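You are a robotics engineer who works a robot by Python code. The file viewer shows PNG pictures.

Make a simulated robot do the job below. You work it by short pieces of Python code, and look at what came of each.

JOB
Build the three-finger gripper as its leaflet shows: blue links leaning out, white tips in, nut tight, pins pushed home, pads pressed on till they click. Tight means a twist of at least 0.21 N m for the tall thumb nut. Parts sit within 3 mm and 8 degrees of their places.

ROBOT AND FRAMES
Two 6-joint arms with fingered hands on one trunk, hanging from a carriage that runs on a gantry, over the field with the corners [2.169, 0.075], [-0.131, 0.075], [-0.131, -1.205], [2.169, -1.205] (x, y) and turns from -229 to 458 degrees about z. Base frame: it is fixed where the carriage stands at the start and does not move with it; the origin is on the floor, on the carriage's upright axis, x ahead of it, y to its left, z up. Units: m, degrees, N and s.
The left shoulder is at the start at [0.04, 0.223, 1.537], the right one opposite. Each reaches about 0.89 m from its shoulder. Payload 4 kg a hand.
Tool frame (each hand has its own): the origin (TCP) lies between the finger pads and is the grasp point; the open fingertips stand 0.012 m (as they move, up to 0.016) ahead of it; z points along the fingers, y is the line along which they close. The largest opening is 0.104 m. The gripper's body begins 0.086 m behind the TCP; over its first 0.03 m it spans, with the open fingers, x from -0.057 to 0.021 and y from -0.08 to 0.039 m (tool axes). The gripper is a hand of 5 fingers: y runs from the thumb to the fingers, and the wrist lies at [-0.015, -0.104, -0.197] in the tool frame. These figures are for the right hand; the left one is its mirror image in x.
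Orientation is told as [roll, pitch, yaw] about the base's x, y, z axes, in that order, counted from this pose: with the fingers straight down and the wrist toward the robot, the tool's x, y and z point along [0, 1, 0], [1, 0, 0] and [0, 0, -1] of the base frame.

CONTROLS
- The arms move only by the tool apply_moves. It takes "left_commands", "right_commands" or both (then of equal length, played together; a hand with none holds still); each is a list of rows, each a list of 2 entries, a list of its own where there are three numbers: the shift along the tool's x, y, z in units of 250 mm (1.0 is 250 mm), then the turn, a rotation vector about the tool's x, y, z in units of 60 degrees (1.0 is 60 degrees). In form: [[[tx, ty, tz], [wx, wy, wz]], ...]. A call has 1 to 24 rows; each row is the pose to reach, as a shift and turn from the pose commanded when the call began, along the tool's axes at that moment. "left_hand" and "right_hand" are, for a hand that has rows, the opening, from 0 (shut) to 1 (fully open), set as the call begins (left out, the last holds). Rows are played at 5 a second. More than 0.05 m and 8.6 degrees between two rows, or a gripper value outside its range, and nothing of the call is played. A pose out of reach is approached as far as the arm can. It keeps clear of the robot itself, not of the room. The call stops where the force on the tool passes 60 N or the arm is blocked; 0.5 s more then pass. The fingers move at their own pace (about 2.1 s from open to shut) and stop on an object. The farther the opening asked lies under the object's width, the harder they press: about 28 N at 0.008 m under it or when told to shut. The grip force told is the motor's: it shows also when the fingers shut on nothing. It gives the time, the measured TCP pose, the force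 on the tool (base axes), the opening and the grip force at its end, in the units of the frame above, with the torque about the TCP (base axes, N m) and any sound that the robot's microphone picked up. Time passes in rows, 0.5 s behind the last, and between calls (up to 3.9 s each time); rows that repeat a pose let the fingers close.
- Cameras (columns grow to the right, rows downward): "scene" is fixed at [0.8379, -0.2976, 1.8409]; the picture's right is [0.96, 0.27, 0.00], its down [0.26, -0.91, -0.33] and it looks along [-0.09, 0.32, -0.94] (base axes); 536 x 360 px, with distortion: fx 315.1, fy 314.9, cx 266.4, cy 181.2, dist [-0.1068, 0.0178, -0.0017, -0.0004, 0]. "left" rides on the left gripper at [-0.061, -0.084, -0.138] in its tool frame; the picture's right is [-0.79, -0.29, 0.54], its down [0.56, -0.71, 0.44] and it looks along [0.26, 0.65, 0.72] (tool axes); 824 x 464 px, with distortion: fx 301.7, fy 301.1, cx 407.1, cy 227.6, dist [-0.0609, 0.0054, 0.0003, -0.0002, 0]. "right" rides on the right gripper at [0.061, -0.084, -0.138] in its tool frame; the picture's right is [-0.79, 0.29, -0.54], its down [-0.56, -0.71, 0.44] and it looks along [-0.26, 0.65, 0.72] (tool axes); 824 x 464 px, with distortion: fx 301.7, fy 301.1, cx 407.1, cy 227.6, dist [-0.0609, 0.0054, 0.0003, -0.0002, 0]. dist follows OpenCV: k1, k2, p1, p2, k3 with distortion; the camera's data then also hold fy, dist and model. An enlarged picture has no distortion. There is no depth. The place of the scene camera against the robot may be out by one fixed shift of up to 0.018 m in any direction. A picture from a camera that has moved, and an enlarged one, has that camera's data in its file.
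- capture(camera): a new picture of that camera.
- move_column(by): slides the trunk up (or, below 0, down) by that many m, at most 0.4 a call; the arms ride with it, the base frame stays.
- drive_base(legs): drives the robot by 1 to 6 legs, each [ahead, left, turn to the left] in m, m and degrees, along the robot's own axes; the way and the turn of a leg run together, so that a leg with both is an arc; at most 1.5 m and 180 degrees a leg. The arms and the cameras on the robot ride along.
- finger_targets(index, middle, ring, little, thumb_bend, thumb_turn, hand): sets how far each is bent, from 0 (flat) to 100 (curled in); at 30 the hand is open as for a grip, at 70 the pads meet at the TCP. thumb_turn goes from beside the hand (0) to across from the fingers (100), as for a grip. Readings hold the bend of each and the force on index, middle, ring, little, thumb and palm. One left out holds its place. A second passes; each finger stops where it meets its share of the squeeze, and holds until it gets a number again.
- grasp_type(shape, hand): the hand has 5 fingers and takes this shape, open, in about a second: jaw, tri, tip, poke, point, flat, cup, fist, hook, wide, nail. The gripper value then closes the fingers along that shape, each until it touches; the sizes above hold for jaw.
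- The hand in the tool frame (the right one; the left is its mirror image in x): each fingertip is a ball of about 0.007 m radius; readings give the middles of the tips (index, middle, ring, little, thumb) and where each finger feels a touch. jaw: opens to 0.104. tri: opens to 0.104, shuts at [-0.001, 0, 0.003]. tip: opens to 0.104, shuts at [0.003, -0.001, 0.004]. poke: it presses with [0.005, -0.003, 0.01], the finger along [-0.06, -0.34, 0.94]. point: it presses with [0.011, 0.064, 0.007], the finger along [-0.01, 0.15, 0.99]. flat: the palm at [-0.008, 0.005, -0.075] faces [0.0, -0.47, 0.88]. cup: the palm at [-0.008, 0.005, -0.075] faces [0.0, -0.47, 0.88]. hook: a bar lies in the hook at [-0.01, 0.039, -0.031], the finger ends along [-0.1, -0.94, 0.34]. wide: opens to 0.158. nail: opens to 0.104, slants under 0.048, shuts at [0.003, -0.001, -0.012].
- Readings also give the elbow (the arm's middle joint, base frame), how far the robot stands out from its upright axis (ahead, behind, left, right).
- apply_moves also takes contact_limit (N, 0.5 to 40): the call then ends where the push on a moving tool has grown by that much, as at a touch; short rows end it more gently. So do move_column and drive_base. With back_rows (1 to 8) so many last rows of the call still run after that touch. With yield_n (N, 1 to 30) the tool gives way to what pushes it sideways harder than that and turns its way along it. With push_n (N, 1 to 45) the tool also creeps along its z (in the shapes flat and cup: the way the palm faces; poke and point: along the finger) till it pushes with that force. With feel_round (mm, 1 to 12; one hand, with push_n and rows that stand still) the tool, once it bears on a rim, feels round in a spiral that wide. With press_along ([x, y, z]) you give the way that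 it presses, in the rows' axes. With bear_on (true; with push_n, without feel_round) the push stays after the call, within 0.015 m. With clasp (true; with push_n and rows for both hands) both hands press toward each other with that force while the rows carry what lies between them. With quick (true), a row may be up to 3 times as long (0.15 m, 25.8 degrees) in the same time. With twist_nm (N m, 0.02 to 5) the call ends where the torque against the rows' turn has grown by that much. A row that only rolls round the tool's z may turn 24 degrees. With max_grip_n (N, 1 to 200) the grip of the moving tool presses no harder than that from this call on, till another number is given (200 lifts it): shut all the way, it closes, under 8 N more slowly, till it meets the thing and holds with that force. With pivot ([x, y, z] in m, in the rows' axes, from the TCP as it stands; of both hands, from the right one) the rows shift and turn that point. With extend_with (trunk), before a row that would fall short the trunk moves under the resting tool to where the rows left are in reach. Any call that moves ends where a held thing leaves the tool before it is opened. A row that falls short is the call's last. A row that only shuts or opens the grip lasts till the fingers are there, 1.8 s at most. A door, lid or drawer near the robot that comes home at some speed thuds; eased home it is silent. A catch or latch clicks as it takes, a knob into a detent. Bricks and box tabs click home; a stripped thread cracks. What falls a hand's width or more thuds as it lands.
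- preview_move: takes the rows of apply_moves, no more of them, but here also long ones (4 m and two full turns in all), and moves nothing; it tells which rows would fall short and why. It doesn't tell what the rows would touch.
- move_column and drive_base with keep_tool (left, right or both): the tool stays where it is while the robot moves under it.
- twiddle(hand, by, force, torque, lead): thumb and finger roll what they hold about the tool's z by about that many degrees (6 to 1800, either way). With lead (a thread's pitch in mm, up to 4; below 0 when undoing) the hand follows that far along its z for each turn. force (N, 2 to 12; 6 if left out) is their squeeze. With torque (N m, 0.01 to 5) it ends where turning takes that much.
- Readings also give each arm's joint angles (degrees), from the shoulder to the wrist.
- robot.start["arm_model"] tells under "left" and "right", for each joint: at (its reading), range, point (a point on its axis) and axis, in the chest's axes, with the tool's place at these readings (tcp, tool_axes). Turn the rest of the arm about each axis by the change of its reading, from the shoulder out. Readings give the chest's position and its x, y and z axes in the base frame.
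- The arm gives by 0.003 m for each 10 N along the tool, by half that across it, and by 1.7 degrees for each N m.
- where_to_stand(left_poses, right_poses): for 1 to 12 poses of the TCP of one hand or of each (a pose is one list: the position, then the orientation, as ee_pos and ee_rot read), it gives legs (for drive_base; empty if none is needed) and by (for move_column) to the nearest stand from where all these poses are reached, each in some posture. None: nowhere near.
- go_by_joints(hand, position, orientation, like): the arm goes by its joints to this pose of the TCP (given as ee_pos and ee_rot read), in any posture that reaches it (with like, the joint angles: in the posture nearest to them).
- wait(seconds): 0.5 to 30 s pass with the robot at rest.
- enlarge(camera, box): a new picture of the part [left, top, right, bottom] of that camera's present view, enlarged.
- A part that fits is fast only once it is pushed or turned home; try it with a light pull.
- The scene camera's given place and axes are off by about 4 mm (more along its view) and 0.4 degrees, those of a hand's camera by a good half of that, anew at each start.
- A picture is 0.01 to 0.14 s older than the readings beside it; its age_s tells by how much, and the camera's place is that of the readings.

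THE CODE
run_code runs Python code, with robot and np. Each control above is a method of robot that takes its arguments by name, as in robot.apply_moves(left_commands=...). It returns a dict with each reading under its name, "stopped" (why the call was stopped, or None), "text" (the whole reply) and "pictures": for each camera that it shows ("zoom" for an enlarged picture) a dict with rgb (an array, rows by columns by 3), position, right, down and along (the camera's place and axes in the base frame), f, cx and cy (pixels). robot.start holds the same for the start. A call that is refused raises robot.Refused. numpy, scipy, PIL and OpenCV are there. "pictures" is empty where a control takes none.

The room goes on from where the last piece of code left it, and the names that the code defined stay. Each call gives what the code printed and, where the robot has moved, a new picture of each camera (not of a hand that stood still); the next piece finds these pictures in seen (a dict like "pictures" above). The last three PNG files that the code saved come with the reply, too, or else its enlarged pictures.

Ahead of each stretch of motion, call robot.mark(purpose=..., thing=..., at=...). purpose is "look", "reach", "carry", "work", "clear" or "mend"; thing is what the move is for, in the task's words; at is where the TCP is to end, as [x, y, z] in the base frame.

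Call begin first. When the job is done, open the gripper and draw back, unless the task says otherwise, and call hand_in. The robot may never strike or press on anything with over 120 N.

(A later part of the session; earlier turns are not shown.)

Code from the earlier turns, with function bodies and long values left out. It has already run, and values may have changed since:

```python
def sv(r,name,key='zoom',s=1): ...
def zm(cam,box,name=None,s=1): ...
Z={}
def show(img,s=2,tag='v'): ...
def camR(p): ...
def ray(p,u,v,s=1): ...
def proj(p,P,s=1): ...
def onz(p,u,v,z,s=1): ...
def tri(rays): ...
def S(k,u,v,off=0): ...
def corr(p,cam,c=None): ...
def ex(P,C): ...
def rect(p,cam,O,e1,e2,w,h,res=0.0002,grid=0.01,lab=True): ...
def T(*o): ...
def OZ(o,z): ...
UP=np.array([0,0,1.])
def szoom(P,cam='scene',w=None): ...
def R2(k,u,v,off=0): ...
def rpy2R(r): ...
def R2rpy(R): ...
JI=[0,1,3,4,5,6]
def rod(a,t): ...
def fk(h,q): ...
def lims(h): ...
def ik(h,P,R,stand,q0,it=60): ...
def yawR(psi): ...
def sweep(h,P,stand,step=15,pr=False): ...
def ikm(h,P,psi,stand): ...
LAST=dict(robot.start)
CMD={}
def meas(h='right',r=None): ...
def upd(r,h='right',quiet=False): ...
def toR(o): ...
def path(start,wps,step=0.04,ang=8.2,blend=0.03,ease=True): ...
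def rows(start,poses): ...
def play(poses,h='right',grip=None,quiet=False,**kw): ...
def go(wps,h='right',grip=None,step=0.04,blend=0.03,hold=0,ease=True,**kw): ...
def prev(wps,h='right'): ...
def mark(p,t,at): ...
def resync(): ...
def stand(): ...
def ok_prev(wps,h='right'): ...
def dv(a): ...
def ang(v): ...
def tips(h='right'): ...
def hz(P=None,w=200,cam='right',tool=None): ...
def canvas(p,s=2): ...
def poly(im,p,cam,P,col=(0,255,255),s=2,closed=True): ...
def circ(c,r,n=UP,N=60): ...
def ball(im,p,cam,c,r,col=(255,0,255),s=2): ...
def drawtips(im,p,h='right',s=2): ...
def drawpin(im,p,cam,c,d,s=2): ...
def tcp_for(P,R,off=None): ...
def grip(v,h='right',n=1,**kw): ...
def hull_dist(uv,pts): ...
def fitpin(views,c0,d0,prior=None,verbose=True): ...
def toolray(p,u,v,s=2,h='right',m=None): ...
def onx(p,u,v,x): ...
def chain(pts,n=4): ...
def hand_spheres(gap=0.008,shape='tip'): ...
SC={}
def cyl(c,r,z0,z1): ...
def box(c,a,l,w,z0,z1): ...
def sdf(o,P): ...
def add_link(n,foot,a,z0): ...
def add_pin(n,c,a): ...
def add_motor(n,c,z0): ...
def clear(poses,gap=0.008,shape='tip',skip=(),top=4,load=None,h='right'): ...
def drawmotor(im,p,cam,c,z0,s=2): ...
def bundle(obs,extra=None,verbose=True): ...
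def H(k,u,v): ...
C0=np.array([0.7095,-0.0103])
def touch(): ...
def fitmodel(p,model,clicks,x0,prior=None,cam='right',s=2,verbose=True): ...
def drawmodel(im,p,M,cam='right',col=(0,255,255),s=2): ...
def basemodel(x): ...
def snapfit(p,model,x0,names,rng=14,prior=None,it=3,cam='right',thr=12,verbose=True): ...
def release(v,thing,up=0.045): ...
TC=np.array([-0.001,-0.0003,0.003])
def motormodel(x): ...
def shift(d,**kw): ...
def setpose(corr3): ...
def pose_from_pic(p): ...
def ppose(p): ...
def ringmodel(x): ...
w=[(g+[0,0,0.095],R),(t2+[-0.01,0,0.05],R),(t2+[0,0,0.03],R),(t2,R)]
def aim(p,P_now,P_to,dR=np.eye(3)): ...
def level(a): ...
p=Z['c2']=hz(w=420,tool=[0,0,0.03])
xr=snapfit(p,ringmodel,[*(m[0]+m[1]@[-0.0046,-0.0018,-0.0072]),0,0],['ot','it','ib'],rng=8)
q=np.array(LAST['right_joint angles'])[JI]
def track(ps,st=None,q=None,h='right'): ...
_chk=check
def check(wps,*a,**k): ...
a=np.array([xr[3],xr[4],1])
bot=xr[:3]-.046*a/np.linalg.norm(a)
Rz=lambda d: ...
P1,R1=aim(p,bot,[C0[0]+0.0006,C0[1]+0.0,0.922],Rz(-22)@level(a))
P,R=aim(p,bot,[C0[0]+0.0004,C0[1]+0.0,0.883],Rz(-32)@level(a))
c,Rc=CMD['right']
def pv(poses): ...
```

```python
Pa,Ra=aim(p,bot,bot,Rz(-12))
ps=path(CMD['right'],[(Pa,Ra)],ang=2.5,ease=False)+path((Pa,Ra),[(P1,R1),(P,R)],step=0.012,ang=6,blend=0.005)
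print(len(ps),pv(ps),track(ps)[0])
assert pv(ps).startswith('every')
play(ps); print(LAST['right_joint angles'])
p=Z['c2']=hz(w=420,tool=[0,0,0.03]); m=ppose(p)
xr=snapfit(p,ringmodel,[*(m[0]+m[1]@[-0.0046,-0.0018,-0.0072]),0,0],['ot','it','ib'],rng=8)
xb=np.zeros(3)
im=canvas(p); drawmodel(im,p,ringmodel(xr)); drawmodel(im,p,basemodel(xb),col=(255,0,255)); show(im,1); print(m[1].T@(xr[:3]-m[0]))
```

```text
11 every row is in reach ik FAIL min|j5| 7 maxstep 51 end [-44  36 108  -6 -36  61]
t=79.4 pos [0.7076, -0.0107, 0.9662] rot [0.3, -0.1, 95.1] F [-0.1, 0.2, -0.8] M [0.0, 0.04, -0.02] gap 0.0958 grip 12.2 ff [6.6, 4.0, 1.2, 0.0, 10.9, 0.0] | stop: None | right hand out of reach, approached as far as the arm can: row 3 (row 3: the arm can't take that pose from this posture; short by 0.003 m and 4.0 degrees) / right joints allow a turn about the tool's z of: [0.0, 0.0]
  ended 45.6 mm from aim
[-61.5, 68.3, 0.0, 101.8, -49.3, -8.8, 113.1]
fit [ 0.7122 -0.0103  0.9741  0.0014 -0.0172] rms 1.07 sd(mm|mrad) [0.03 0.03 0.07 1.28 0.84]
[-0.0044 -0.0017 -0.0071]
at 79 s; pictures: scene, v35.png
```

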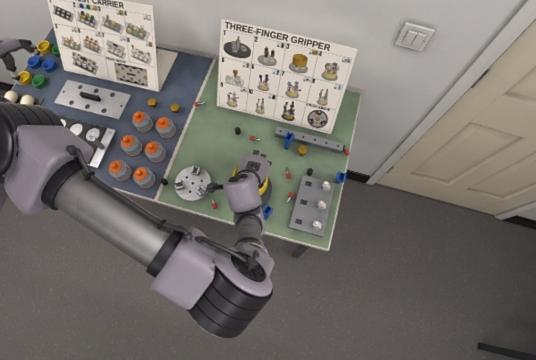

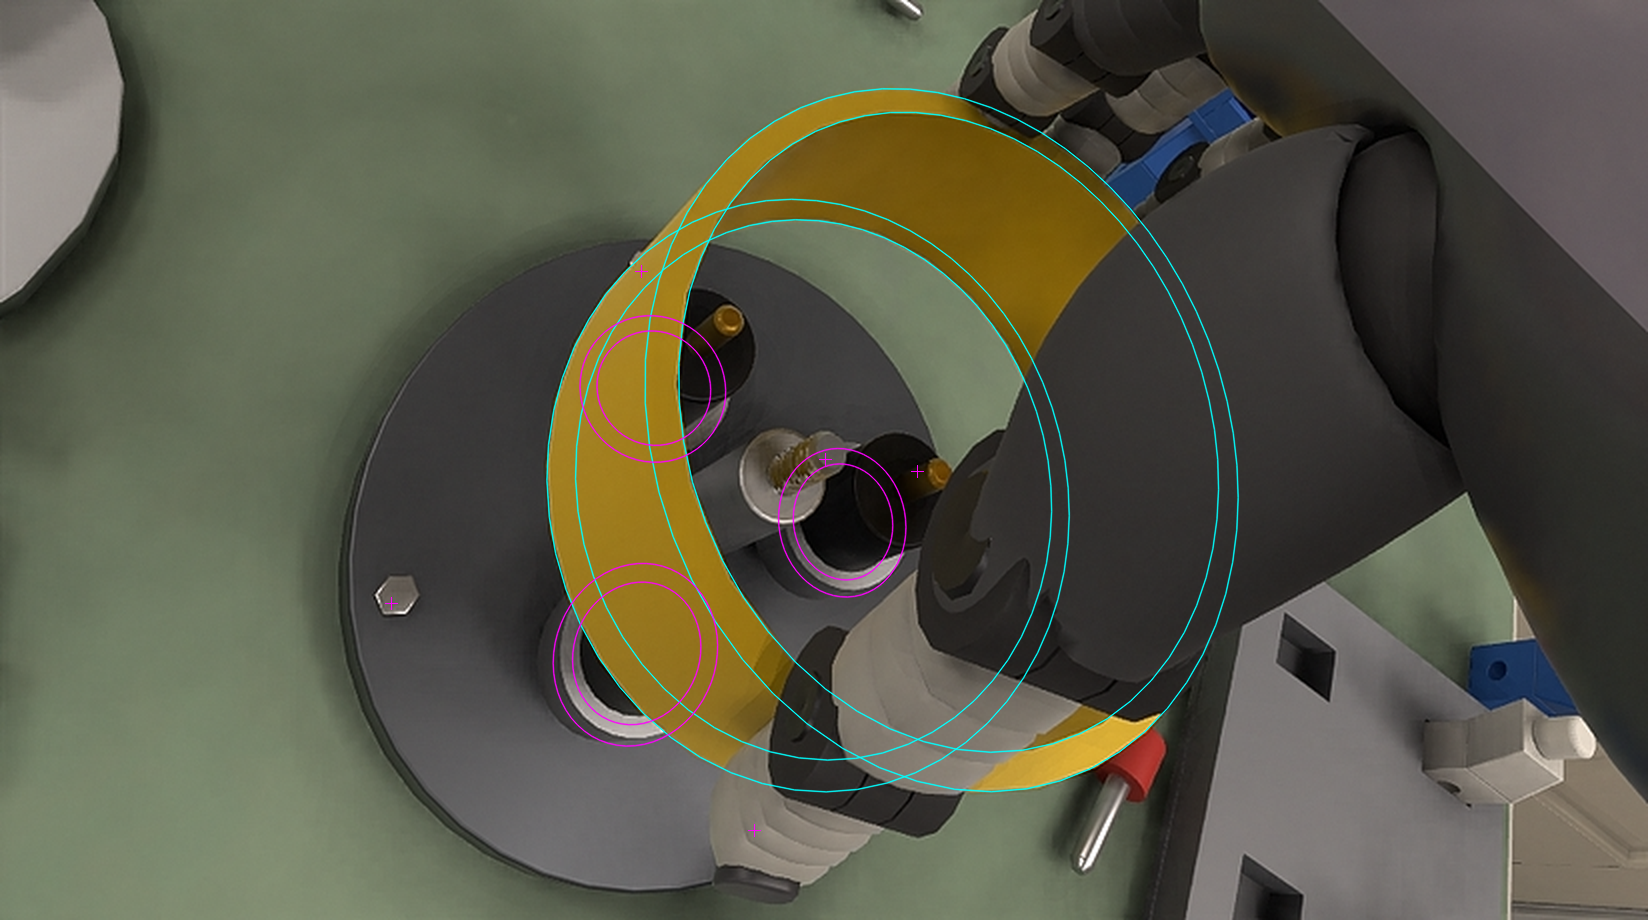

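```python
resync(); c,Rc=CMD['right']
ROFF=np.array([-0.0046,-0.0018,-0.0072]); RAX=ppose(Z['c1'])[1].T@np.array([-0.011,-0.022,1])
def ringpose(botP,psi):
    R=yawR(psi); R=level(R@RAX)@R; a=R@RAX; return np.array(botP)+.046*a-R@ROFF,R
ps=[(c,Rz(-d)@Rc) for d in (.7,1.4,2.2,3.2,4.5,6,8,11)]
ps+=path(ps[-1],[ringpose([*C0,0.924],74),ringpose([*C0,0.884],66)],step=0.012,ang=5,blend=0.005)
print(len(ps),pv(ps),track(ps)[0])
assert pv(ps).startswith('every')
play(ps); print(LAST['right_joint angles'])
p=Z['c2']=hz(w=420,tool=[0,0,0.03]); m=ppose(p)
xr=snapfit(p,ringmodel,[*(m[0]+m[1]@ROFF),0,0],['ot','it','ib'],rng=8)
im=canvas(p); drawmodel(im,p,ringmodel(xr)); drawmodel(im,p,basemodel(np.zeros(3)),col=(255,0,255)); show(im,1); print(m[1].T@(xr[:3]-m[0]))
```

```text
15 every row is in reach ik ok min|j5| 10 maxstep 12 end [-44  36 108  -6 -36  61]
t=82.8 pos [0.7057, -0.0069, 0.9228] rot [1.2, 0.8, 65.9] F [0.1, 0.7, -0.6] M [-0.03, -0.04, -0.03] gap 0.0913 grip 12.2 ff [5.0, 3.7, 1.4, 0.0, 9.6, 0.0] | stop: None | right joints allow a turn about the tool's z of: [110.0, -40.0]
[-43.9, 36.0, 0.0, 107.9, -6.4, -35.5, 61.1]
fit [ 0.7104 -0.0101  0.9315  0.0305  0.0063] rms 1.18 sd(mm|mrad) [0.04 0.04 0.09 1.6  1.1 ]
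[-0.0049 -0.0022 -0.008 ]
at 83 s; pictures: scene, right, v36.png
```

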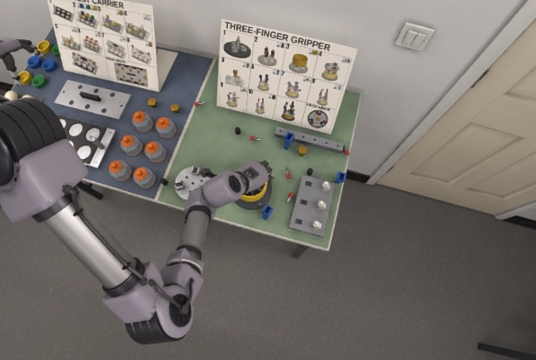

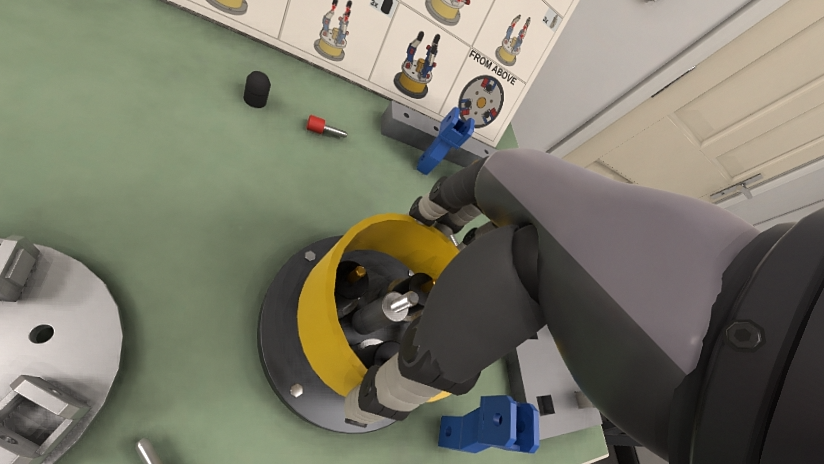

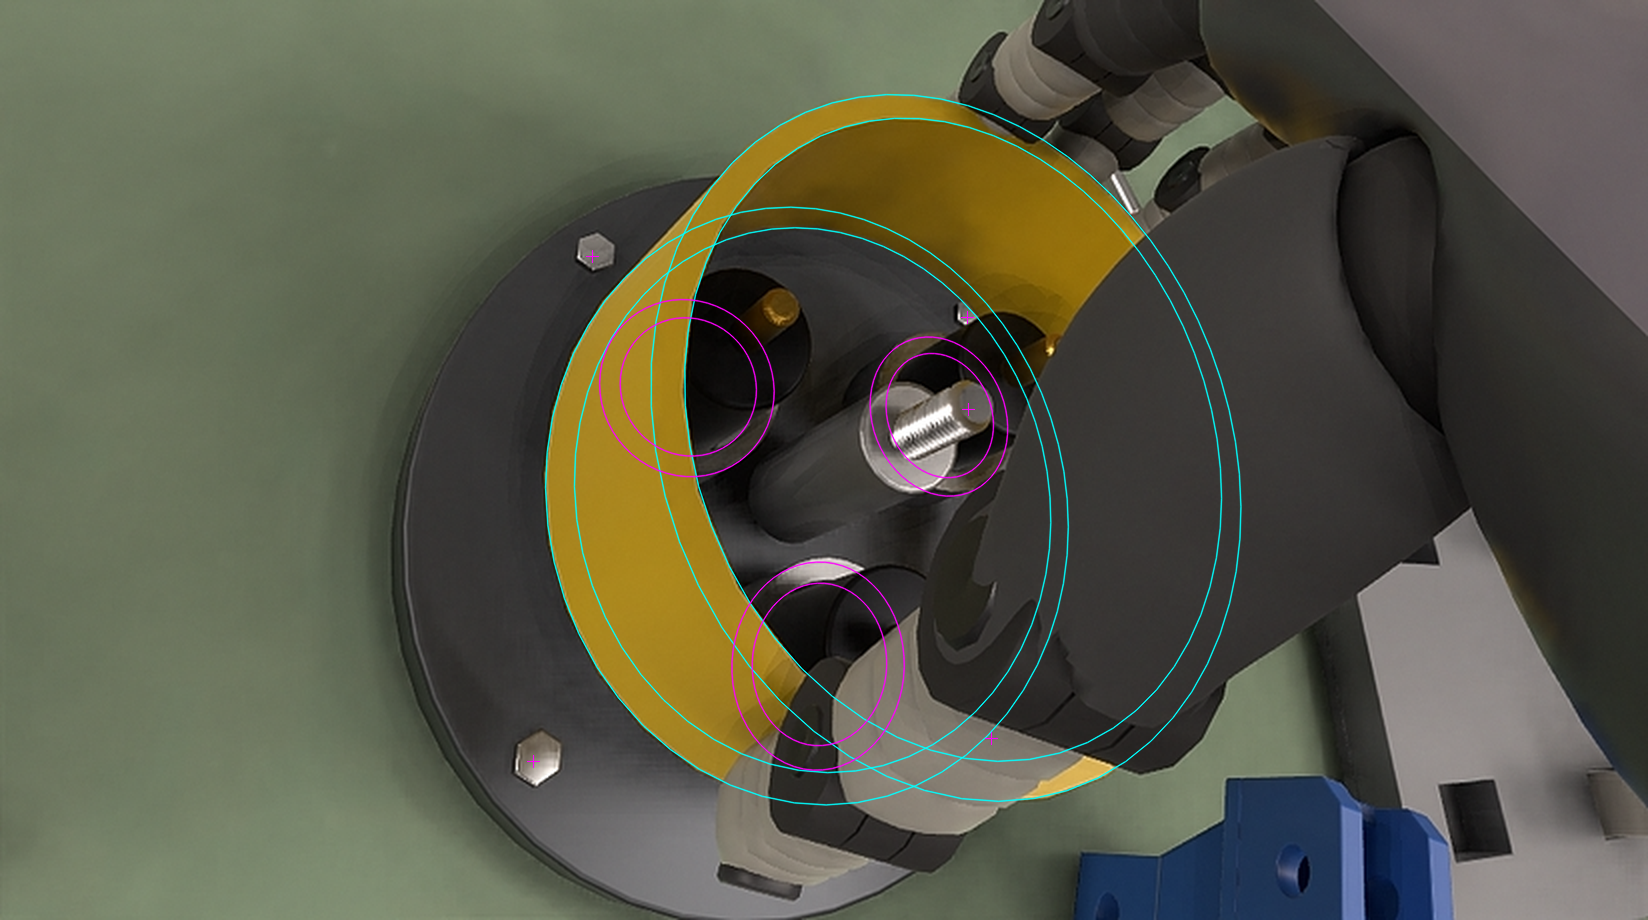

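```python
xb=fitmodel(p,basemodel,{'A':[(596,251)],'D':[(538,757)],'stud':[(974,405)]},[0,0,0],prior=lambda x:np.array(x)/0.0007)
a=np.array([xr[3],xr[4],1]); bot=xr[:3]-.046*a/np.linalg.norm(a); print(bot)
P,R=aim(p,bot,np.r_[C0,0.881]+xb,level(a))
ps=path(CMD['right'],[(P,R),(P-[0,0,.023],R)],step=0.002,ease=False,blend=0); print(pv(ps))
play(ps,contact_limit=3); print('ring bottom',meas()[0][2]+0.008-0.046)
```

```text
fit [0.0004 0.0005 0.0009] rms 0.66 sd(mm|mrad) [0.12 0.09 0.3 ]
[ 0.709  -0.0103  0.8856]
every row is in reach
t=86.2 pos [0.7059, -0.0056, 0.8995] rot [-0.6, -0.2, 66.0] F [0.3, -0.8, 2.3] M [-0.12, 0.13, -0.04] gap 0.0988 grip 11.6 ff [5.2, 3.4, 1.3, 0.0, 10.5, 0.1] | stop: stopped in row 14 (right hand): the force on the tool changed by as much as was asked; the commanded pose now lies on the row's line, as far along as the tool got | right joints allow a turn about the tool's z of: [130.0, -170.0] / stopped in row 14 (right hand): the force on the tool changed by as much as was asked; the commanded pose now lies on the row's line, as far along as the tool got
  ended 3.5 mm from aim
ring bottom 0.8614999999999999
at 86 s; pictures: scene, right
```

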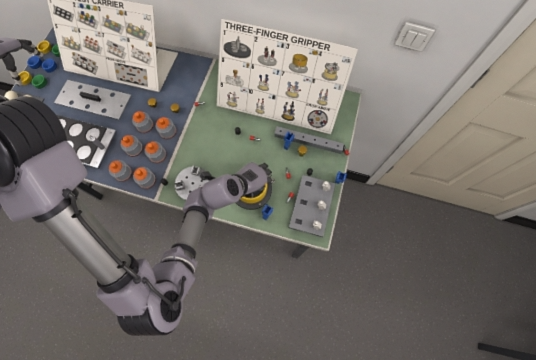

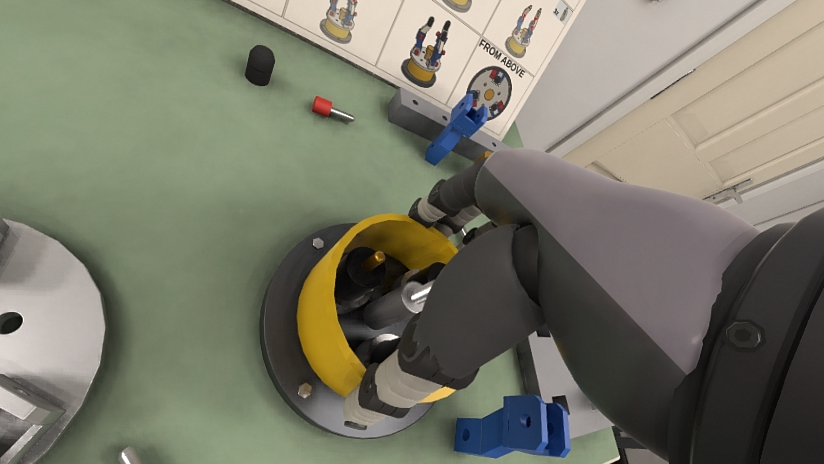

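```python
SC['ring']=[cyl(C0,.051,.86,.908)]
PLC=np.array([0.5198,-0.0453,0.858]); PLA=92.2
c,R=CMD['right']
g=tcp_for(np.r_[(PLC+0.044*dv(212.2))[:2],0.8672],212.2,TC)
t2=tcp_for(np.r_[C0+0.044*dv(210)[:2],0.8672+0.058],210,TC)
w1=[(c+[0,0,0.055],R),([0.60,0.02,0.965],95)]
w2=[([0.53,-0.03,0.96],170),(g+[0,0,0.065],212.2),(g+[0,0,0.03],212.2)]
w3=[(g,212.2),(g+[0,0,0.095],212),(t2+[0,0,0.037],210),(t2,210)]
for w in (w1,w1+w2,w1+w2+w3): print(track(path(CMD['right'],w))[0])
print(ok_prev(w1+w2+w3))
print(clear([(g+[0,0,.03],yawR(212)),(g,yawR(212))],0.045,'tri',skip=('table',)))
```

```text
ik ok min|j5| 36 maxstep 15 end [-40  28 123  12 -44  15]
ik ok min|j5| 36 maxstep 15 end [ -21    9  113   42 -107 -113]
ik ok min|j5| 36 maxstep 15 end [ -18   45   99   77  -94 -116]
every row is in reach
plate:1(thumb@1), pad3:6(f0@1), nbr:53(curled@1), pc:79(thumb@1)
at 86 s; pictures: scene
```

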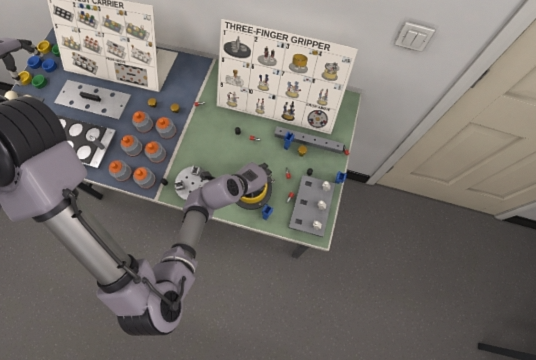

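```python
print(clear([(c,R)]+path(CMD['right'],w1),0.117,'jaw',skip=('table',)))
release(0.745,'yellow ring')
mark('reach','top plate',g); go(w1,blend=0.025)
Z['ring_s']=szoom([*C0,0.9]); im=canvas(Z['ring_s']); drawmodel(im,Z['ring_s'],ringmodel([*C0,.908]),'scene'); show(im,1)
upd(robot.grasp_type(shape='tri',hand='right'))
check(w2,gap=0.06,shape='tri',skip=('table',))
go(w2,grip=0.37,hold=1)
p=Z['d0']=hz(w=330,tool=[0,-0.02,0.04]); show(p)
```

```text
ring:4(thumb@0), mC:19(thumb@0), base:22(thumb@0), mB:24(f1@0)
t=87.8 pos [0.7057, -0.0062, 0.8997] rot [-0.7, -0.2, 66.0] F [-0.5, 0.7, 1.0] M [0.0, 0.01, -0.03] gap 0.1136 grip 0.1 ff [0.0, 0.0, 0.0, 0.1, 0.1, 0.0] | stop: None | right joints allow a turn about the tool's z of: [130.0, -170.0]
t=89.7 pos [0.601, 0.0194, 0.9673] rot [0.0, -0.2, 94.9] F [0.4, 0.3, 0.3] M [-0.02, -0.03, -0.02] gap 0.1136 grip 0.1 ff [0.0, 0.0, 0.1, 0.0, 0.0, 0.0] | stop: None | right joints allow a turn about the tool's z of: [130.0, -120.0]
t=90.5 pos [0.6011, 0.0196, 0.9674] rot [0.0, -0.2, 94.8] F [0.0, -0.5, -0.4] M [-0.01, 0.01, -0.01] gap 0.1031 grip 0.2 ff [0.0, 0.1, 0.0, 0.0, 0.0, 0.1] | stop: None | 
ik ok min|j5| 42 maxstep 10 end [ -21    9  113   42 -107 -113]
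16 rows; pad3:19(f0@16), plate:20(index@16), nbr:57(curled@16), ring:69(thumb@0) ; every row is in reach
t=94.2 pos [0.4823, -0.0693, 0.9012] rot [-0.1, -0.3, -147.8] F [0.4, -0.1, -0.2] M [0.0, 0.0, 0.03] gap 0.0386 grip 0.0 ff [0.0, 0.0, 0.0, 0.1, 0.1, 0.1] | stop: None | right joints allow a turn about the tool's z of: [120.0, -10.0]
at 94 s; pictures: scene, right, v37.png, v38.png
```

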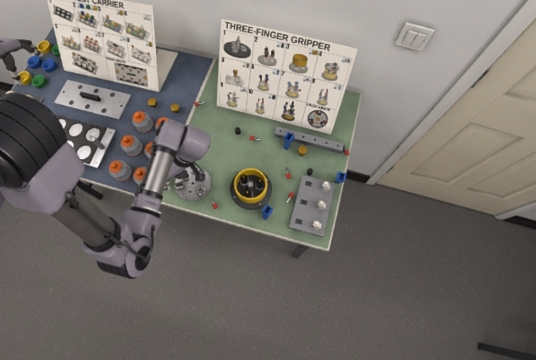

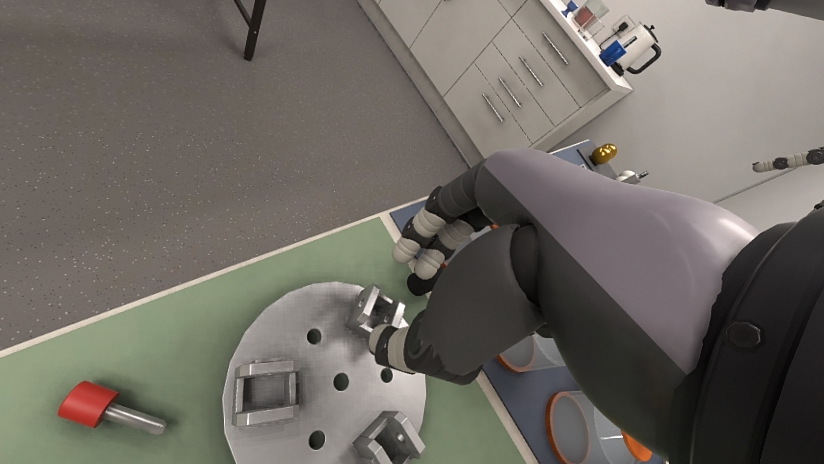

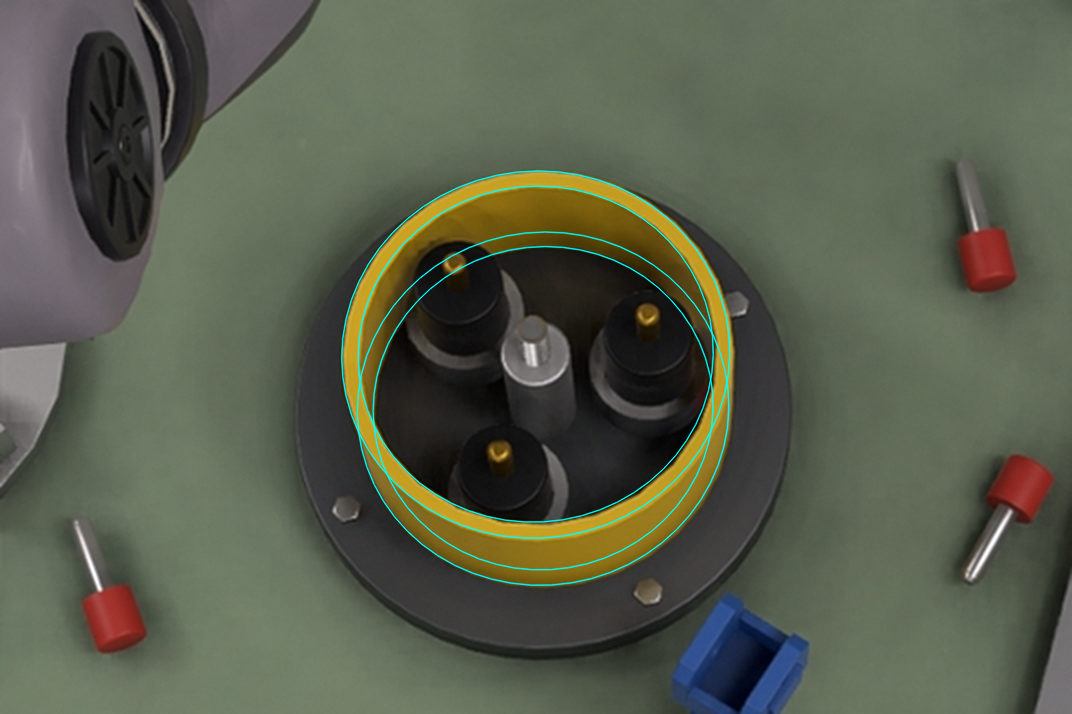

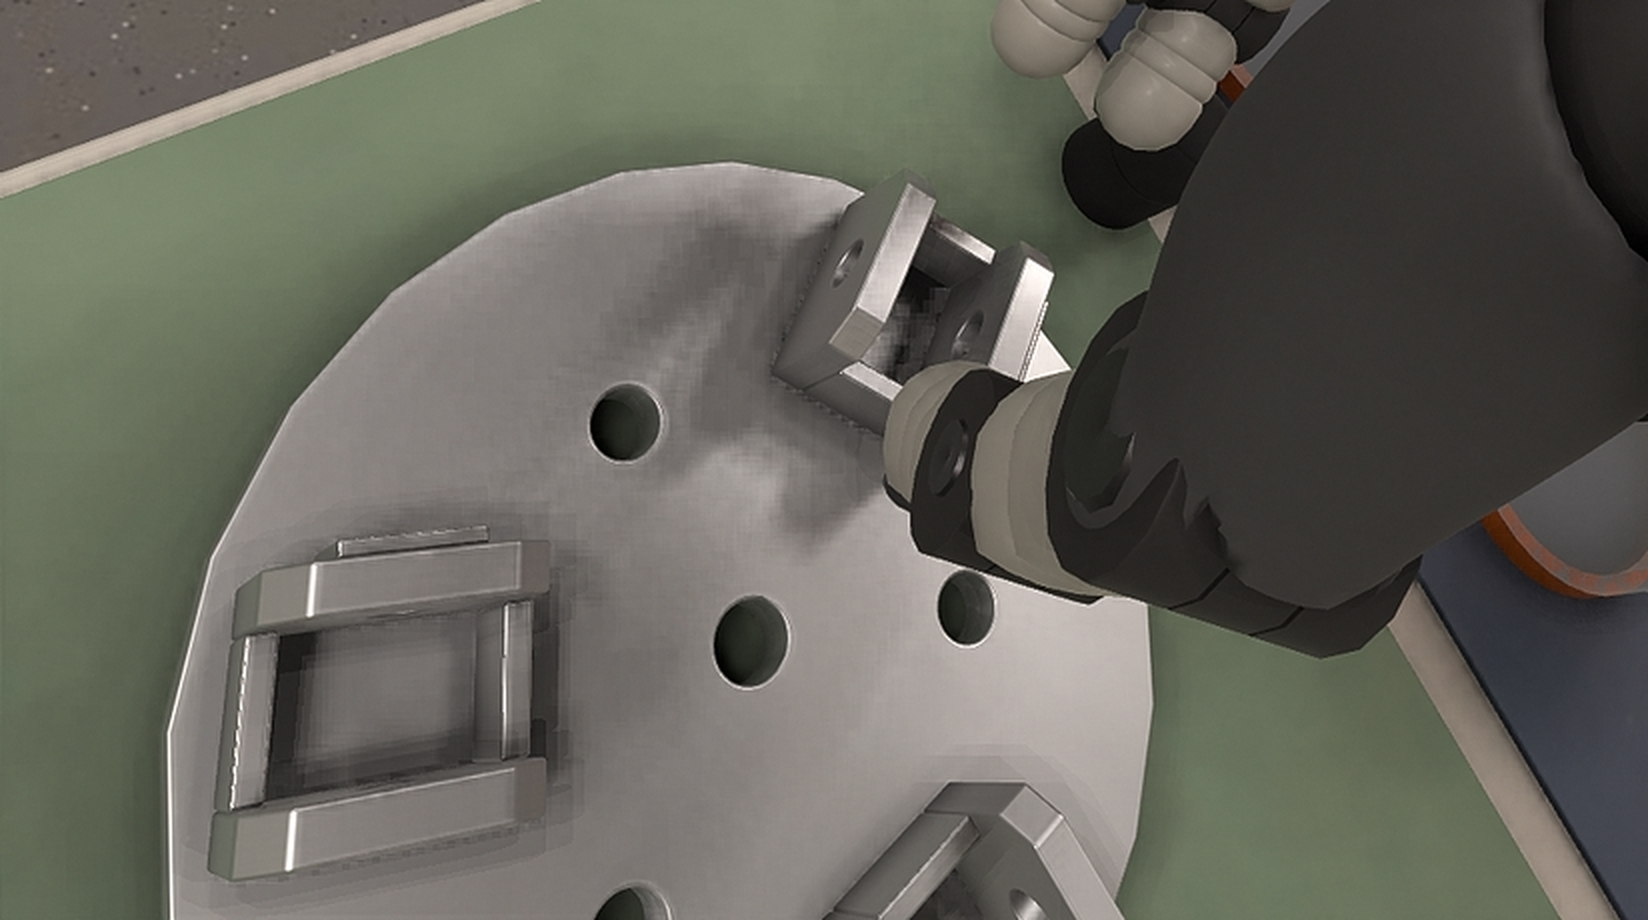

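```python
FK=dict(r=.044,L=.0133,wo=.0122,wi=.0074,h=.022,ch=.004,wh=.014,wt=.003,hz=.011)
def fork(O,u,t,n,pre,F=None):
    F=F or FK; M={}
    Pt=lambda a,b,c: O+a*u+b*t+c*n
    L,h,ch=F['L'],F['h'],F['ch']
    prof=[(-L,0),(L,0),(L,h-ch),(L-ch,h),(-L+ch,h),(-L,h-ch)]
    for nm,b in (('oo',-F['wo']),('oi',-F['wi']),('bi',F['wi']),('bo',F['wo'])): M[pre+nm]=np.array([Pt(a,b,c) for a,c in prof])
    for nm,sg in (('wout',1),('win',-1)): M[pre+nm]=np.array([Pt(sg*a,b,F['wh']) for a in (L,L-F['wt']) for b in (-F['wi'],F['wi'])])
    M[pre+'hole']=circ(Pt(0,-F['wo'],F['hz']),.0035,t)
    return M
def platemodel(x,F=None):
    x=np.array(x,float); c=x[:3]; Rr=(level([x[4],x[5],1]).T if len(x)>4 else np.eye(3))@rod(UP,x[3]); n=Rr@UP
    M={'rim':circ(c,.0597,n),'h0':circ(c,.0048,n),'c':c}
    for k,a in (('A',150),('B',30),('C',270)): M['h'+k]=circ(c+Rr@dv(a)*.03,.0046,n)
    for a in (90,210,330): M.update(fork(c+Rr@dv(a)*(F or FK)['r'],Rr@dv(a),Rr@dv(a-90),n,f'f{a}',F))
    return M
p=Z['d0']
xp=snapfit(p,lambda x:platemodel([x[0],x[1],.858,x[2]]),[*PLC[:2],np.radians(2.2)],['rim','h0','hA','hC'],rng=10)
im=canvas(p); drawmodel(im,p,platemodel([xp[0],xp[1],.858,xp[2]])); show(im,1)
```

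```text
fit [ 0.5201 -0.0449  0.0457] rms 1.83 sd(mm|mrad) [0.01 0.01 0.81]
at 94 s; pictures: v39.png
```

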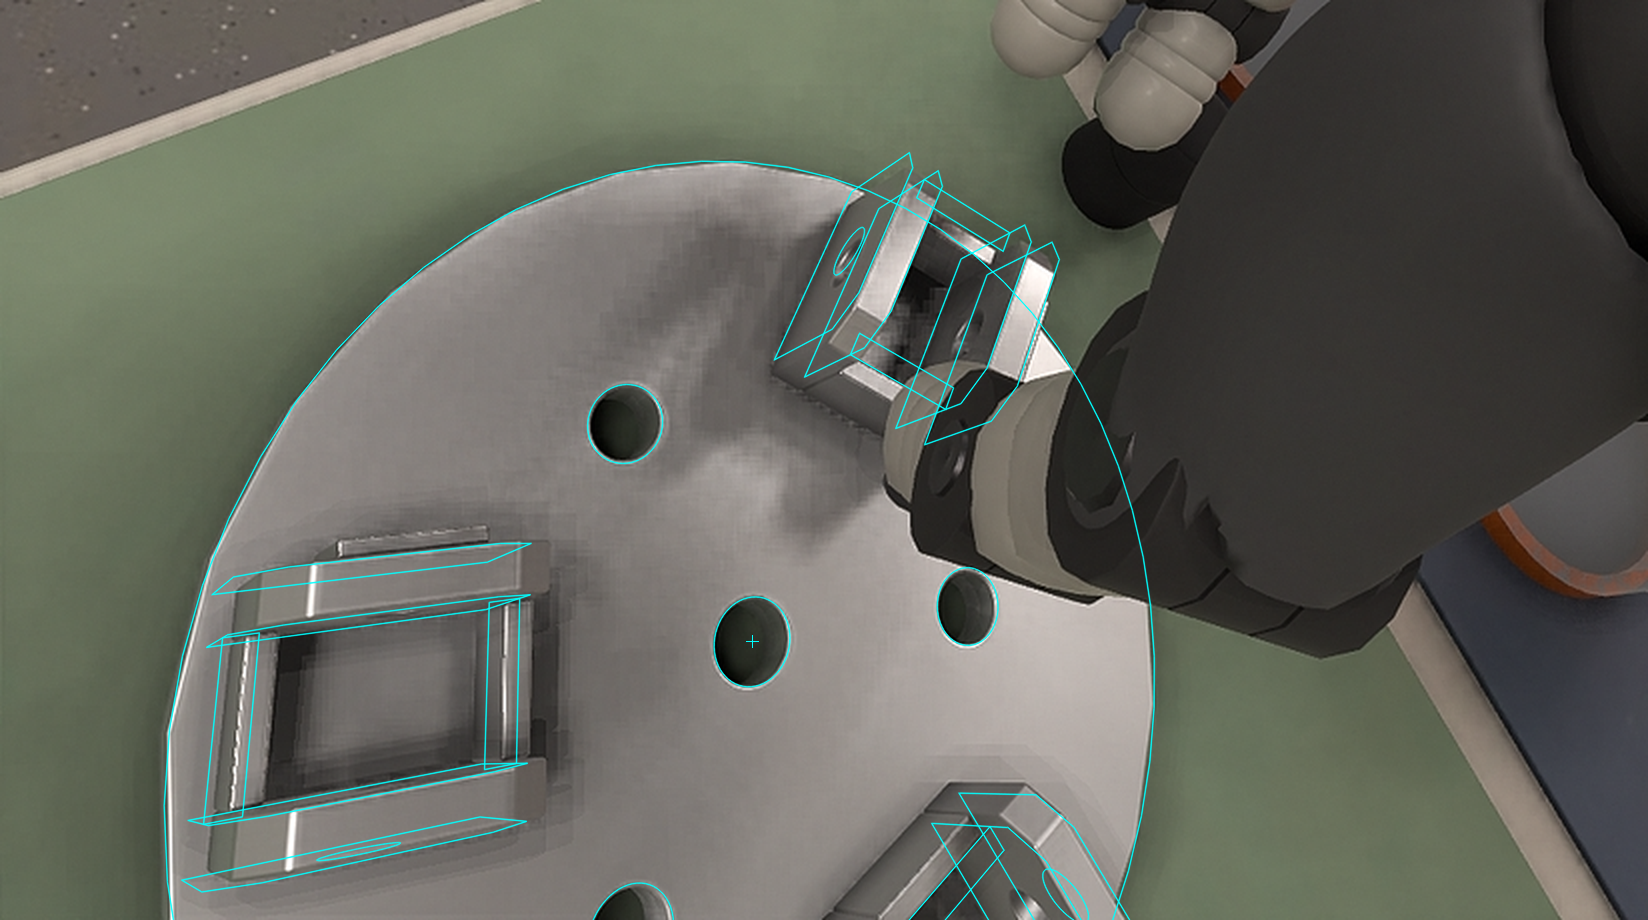

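```python
FK.update(r=.042,wh=.012,L=.0135,wo=.0123)
im=canvas(p); drawmodel(im,p,platemodel([xp[0],xp[1],.858,xp[2]])); show(im[100:,150:1250],1.3)
p2=Z['r2_plate']; xq=snapfit(p2,lambda x:platemodel([x[0],x[1],.858,x[2]]),[*PLC[:2],np.radians(2.4)],['rim','h0','hA','hB','hC'],rng=10)
im=canvas(p2); drawmodel(im,p2,platemodel([xq[0],xq[1],.858,xq[2]])); show(im[:,:1050],1.3)
```

```text
fit [ 0.5199 -0.0449  0.039 ] rms 2.49 sd(mm|mrad) [0.01 0.01 0.4 ]
at 94 s; pictures: v40.png, v41.png
```

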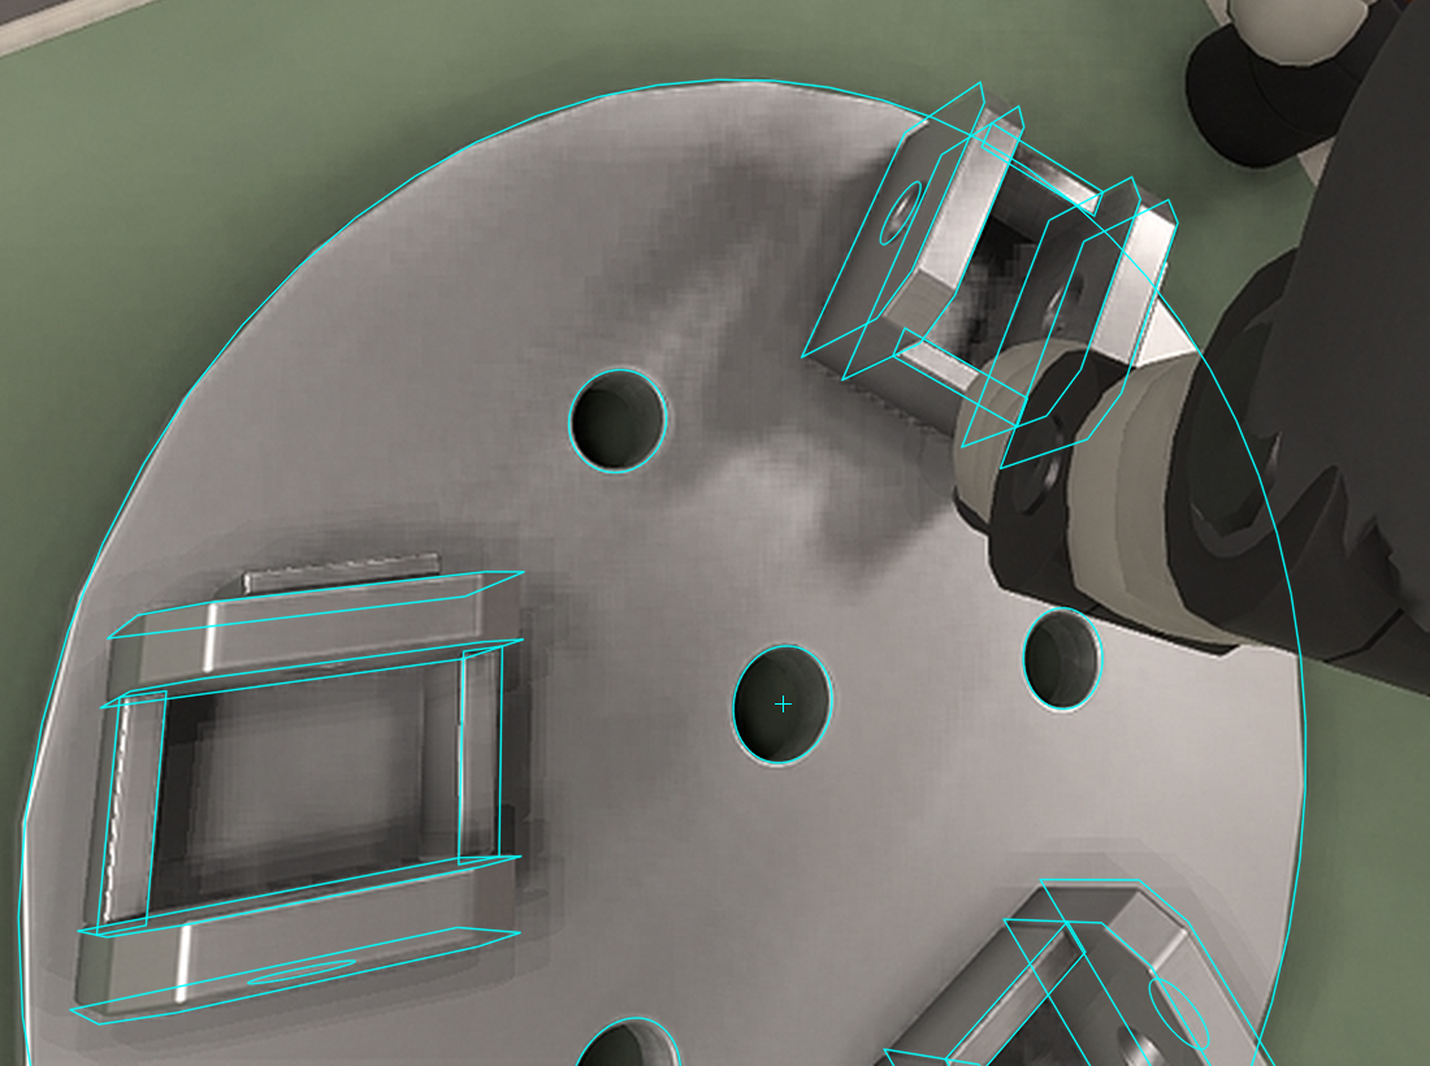

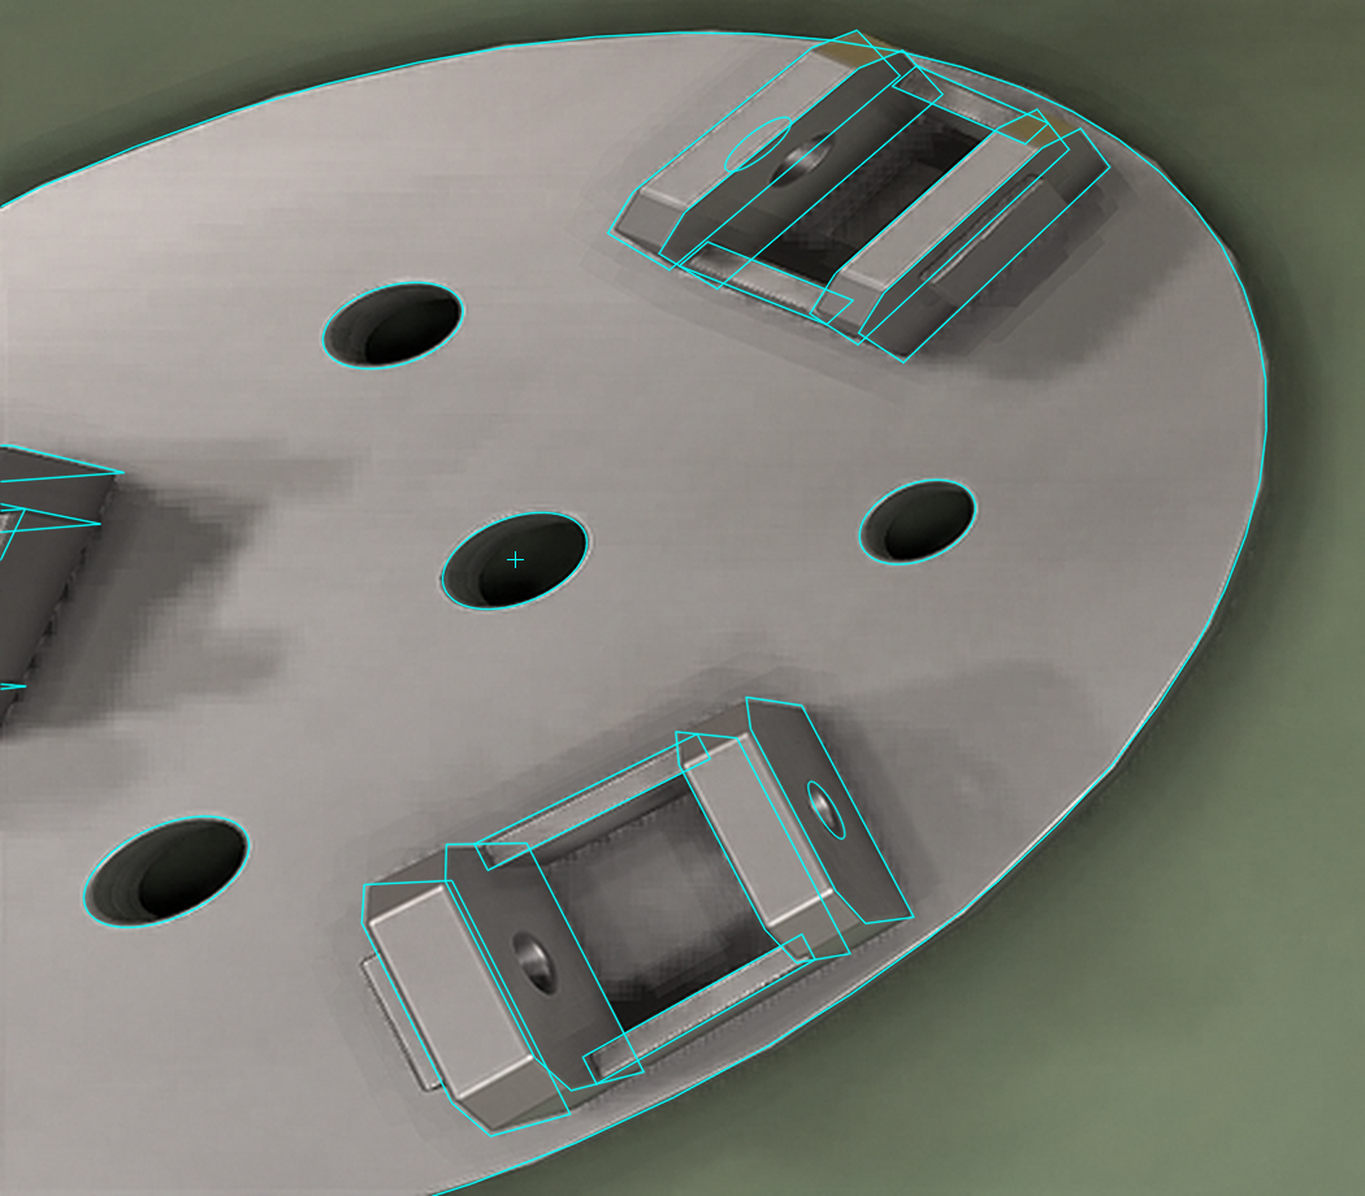

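```python
FK.update(L=.0132,ch=.0044)
m=ppose(p); a0=210+np.degrees(xp[2]); fc=np.r_[xp[:2],0.8674]+0.042*dv(a0)
P,R=aim(p,m[0]+m[1]@TC,fc)
mark('reach','top plate',P)
go([(P+[0,0,.015],R),(P+[0,0,.003],R)],step=0.015,blend=0.005)
go([(P-[0,0,.003],R)],step=0.001,ease=False,contact_limit=1.5); print(touch())
```

```text
t=95.3 pos [0.4855, -0.0675, 0.8728] rot [0.1, -0.2, -147.8] F [0.3, -0.4, 0.0] M [0.03, -0.03, 0.0] gap 0.0386 grip 0.0 ff [0.0, 0.0, 0.1, 0.0, 0.0, 0.1] | stop: None | right joints allow a turn about the tool's z of: [120.0, -20.0]
t=96.9 pos [0.4854, -0.0695, 0.8695] rot [0.0, -0.2, -147.8] F [-0.4, -0.2, -0.3] M [0.02, 0.0, -0.02] gap 0.0385 grip 0.0 ff [0.0, 0.0, 0.0, 0.0, 0.4, 0.0] | stop: stopped in row 6 (right hand): the force on the tool changed by as much as was asked; the commanded pose now lies on the row's line, as far along as the tool got | right joints allow a turn about the tool's z of: [120.0, -20.0] / stopped in row 6 (right hand): the force on the tool changed by as much as was asked; the commanded pose now lies on the row's line, as far along as the tool got
  ended 3.3 mm from aim
['right_touch: [-, -, -, -, [0.0035, -0.0311, 0.0125]]']
at 97 s; pictures: scene, right
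```

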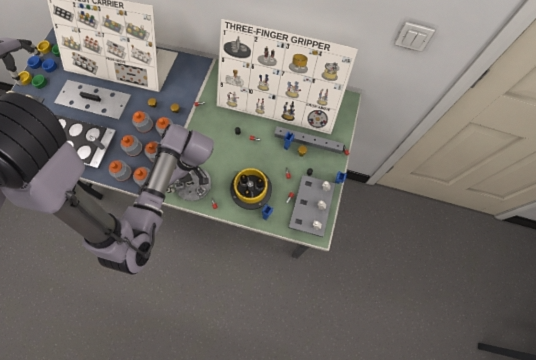

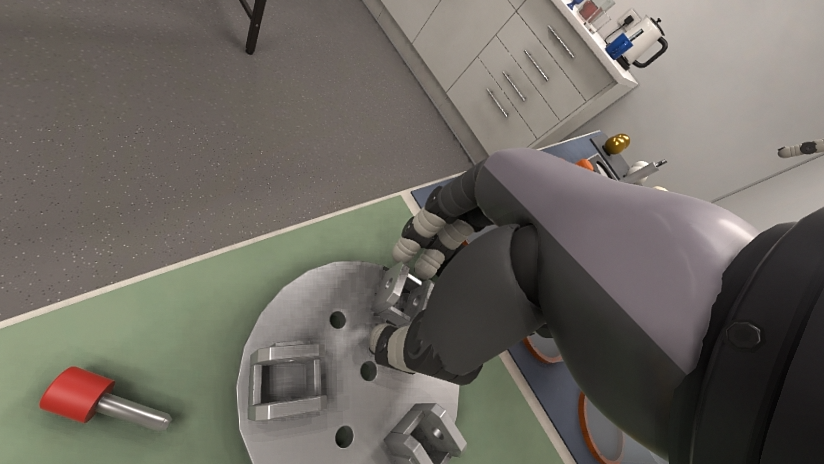

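```python
mark('carry','top plate',t2)
c,R=CMD['right']; play([(c+[0,0,.0005],R)]*3,grip=0.0,max_grip_n=26); print(LAST['right_fingertips'],touch())
go([(c+[0,0,0.025],R)],step=0.008); print(touch())
p=Z['d1']=hz(w=330,tool=[0,-0.03,0.012]); m=ppose(p)
x0=[*(m[0]+m[1]@[-0.001,-0.0425,0.012]),xp[2],0,0]
xh=snapfit(p,platemodel,x0,['rim','h0','hC','hB'],rng=24,it=4)
im=canvas(p); drawmodel(im,p,platemodel(xh)); show(im,1); print(m[1].T@(xh[:3]-m[0]),np.degrees(xh[3:]))
```

```text
t=98.4 pos [0.4855, -0.0696, 0.8694] rot [0.1, -0.2, -147.8] F [-0.8, -0.4, -0.2] M [-0.02, 0.02, -0.02] gap 0.0207 grip 25.4 ff [12.7, 11.5, 0.0, 0.0, 24.0, 0.1] | stop: None | right joints allow a turn about the tool's z of: [120.0, -20.0]
[[0.007, 0.0168, 0.0042], [-0.0097, 0.0169, 0.0036], [-0.0262, -0.0071, -0.0599], [-0.0419, -0.0097, -0.065], [0.0001, -0.0195, 0.0017]] ['right_touch: [[0.0072, 0.0129, 0.0041], [-0.0105, 0.0136, 0.0035], -, -, [0.0004, -0.0137, 0.0023]]']
t=99.9 pos [0.4848, -0.0692, 0.8965] rot [-0.3, 0.0, -147.9] F [-0.3, 0.1, -2.7] M [-0.07, 0.13, 0.02] gap 0.0196 grip 26.2 ff [12.7, 11.1, 0.0, 0.0, 23.9, 0.0] | stop: None | right joints allow a turn about the tool's z of: [120.0, -10.0]
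['right_touch: [[0.0076, 0.0117, 0.0041], [-0.0103, 0.0122, 0.0026], -, -, [0.0004, -0.0149, 0.0013]]']
fit [ 0.5201 -0.0437  0.8809  0.0386  0.0411  0.0273] rms 1.61 sd(mm|mrad) [0.02 0.02 0.06 1.18 2.   1.47]
[-0.0028 -0.0429  0.0147] [2.2137 2.3541 1.5666]
at 100 s; pictures: scene, right, v42.png
```

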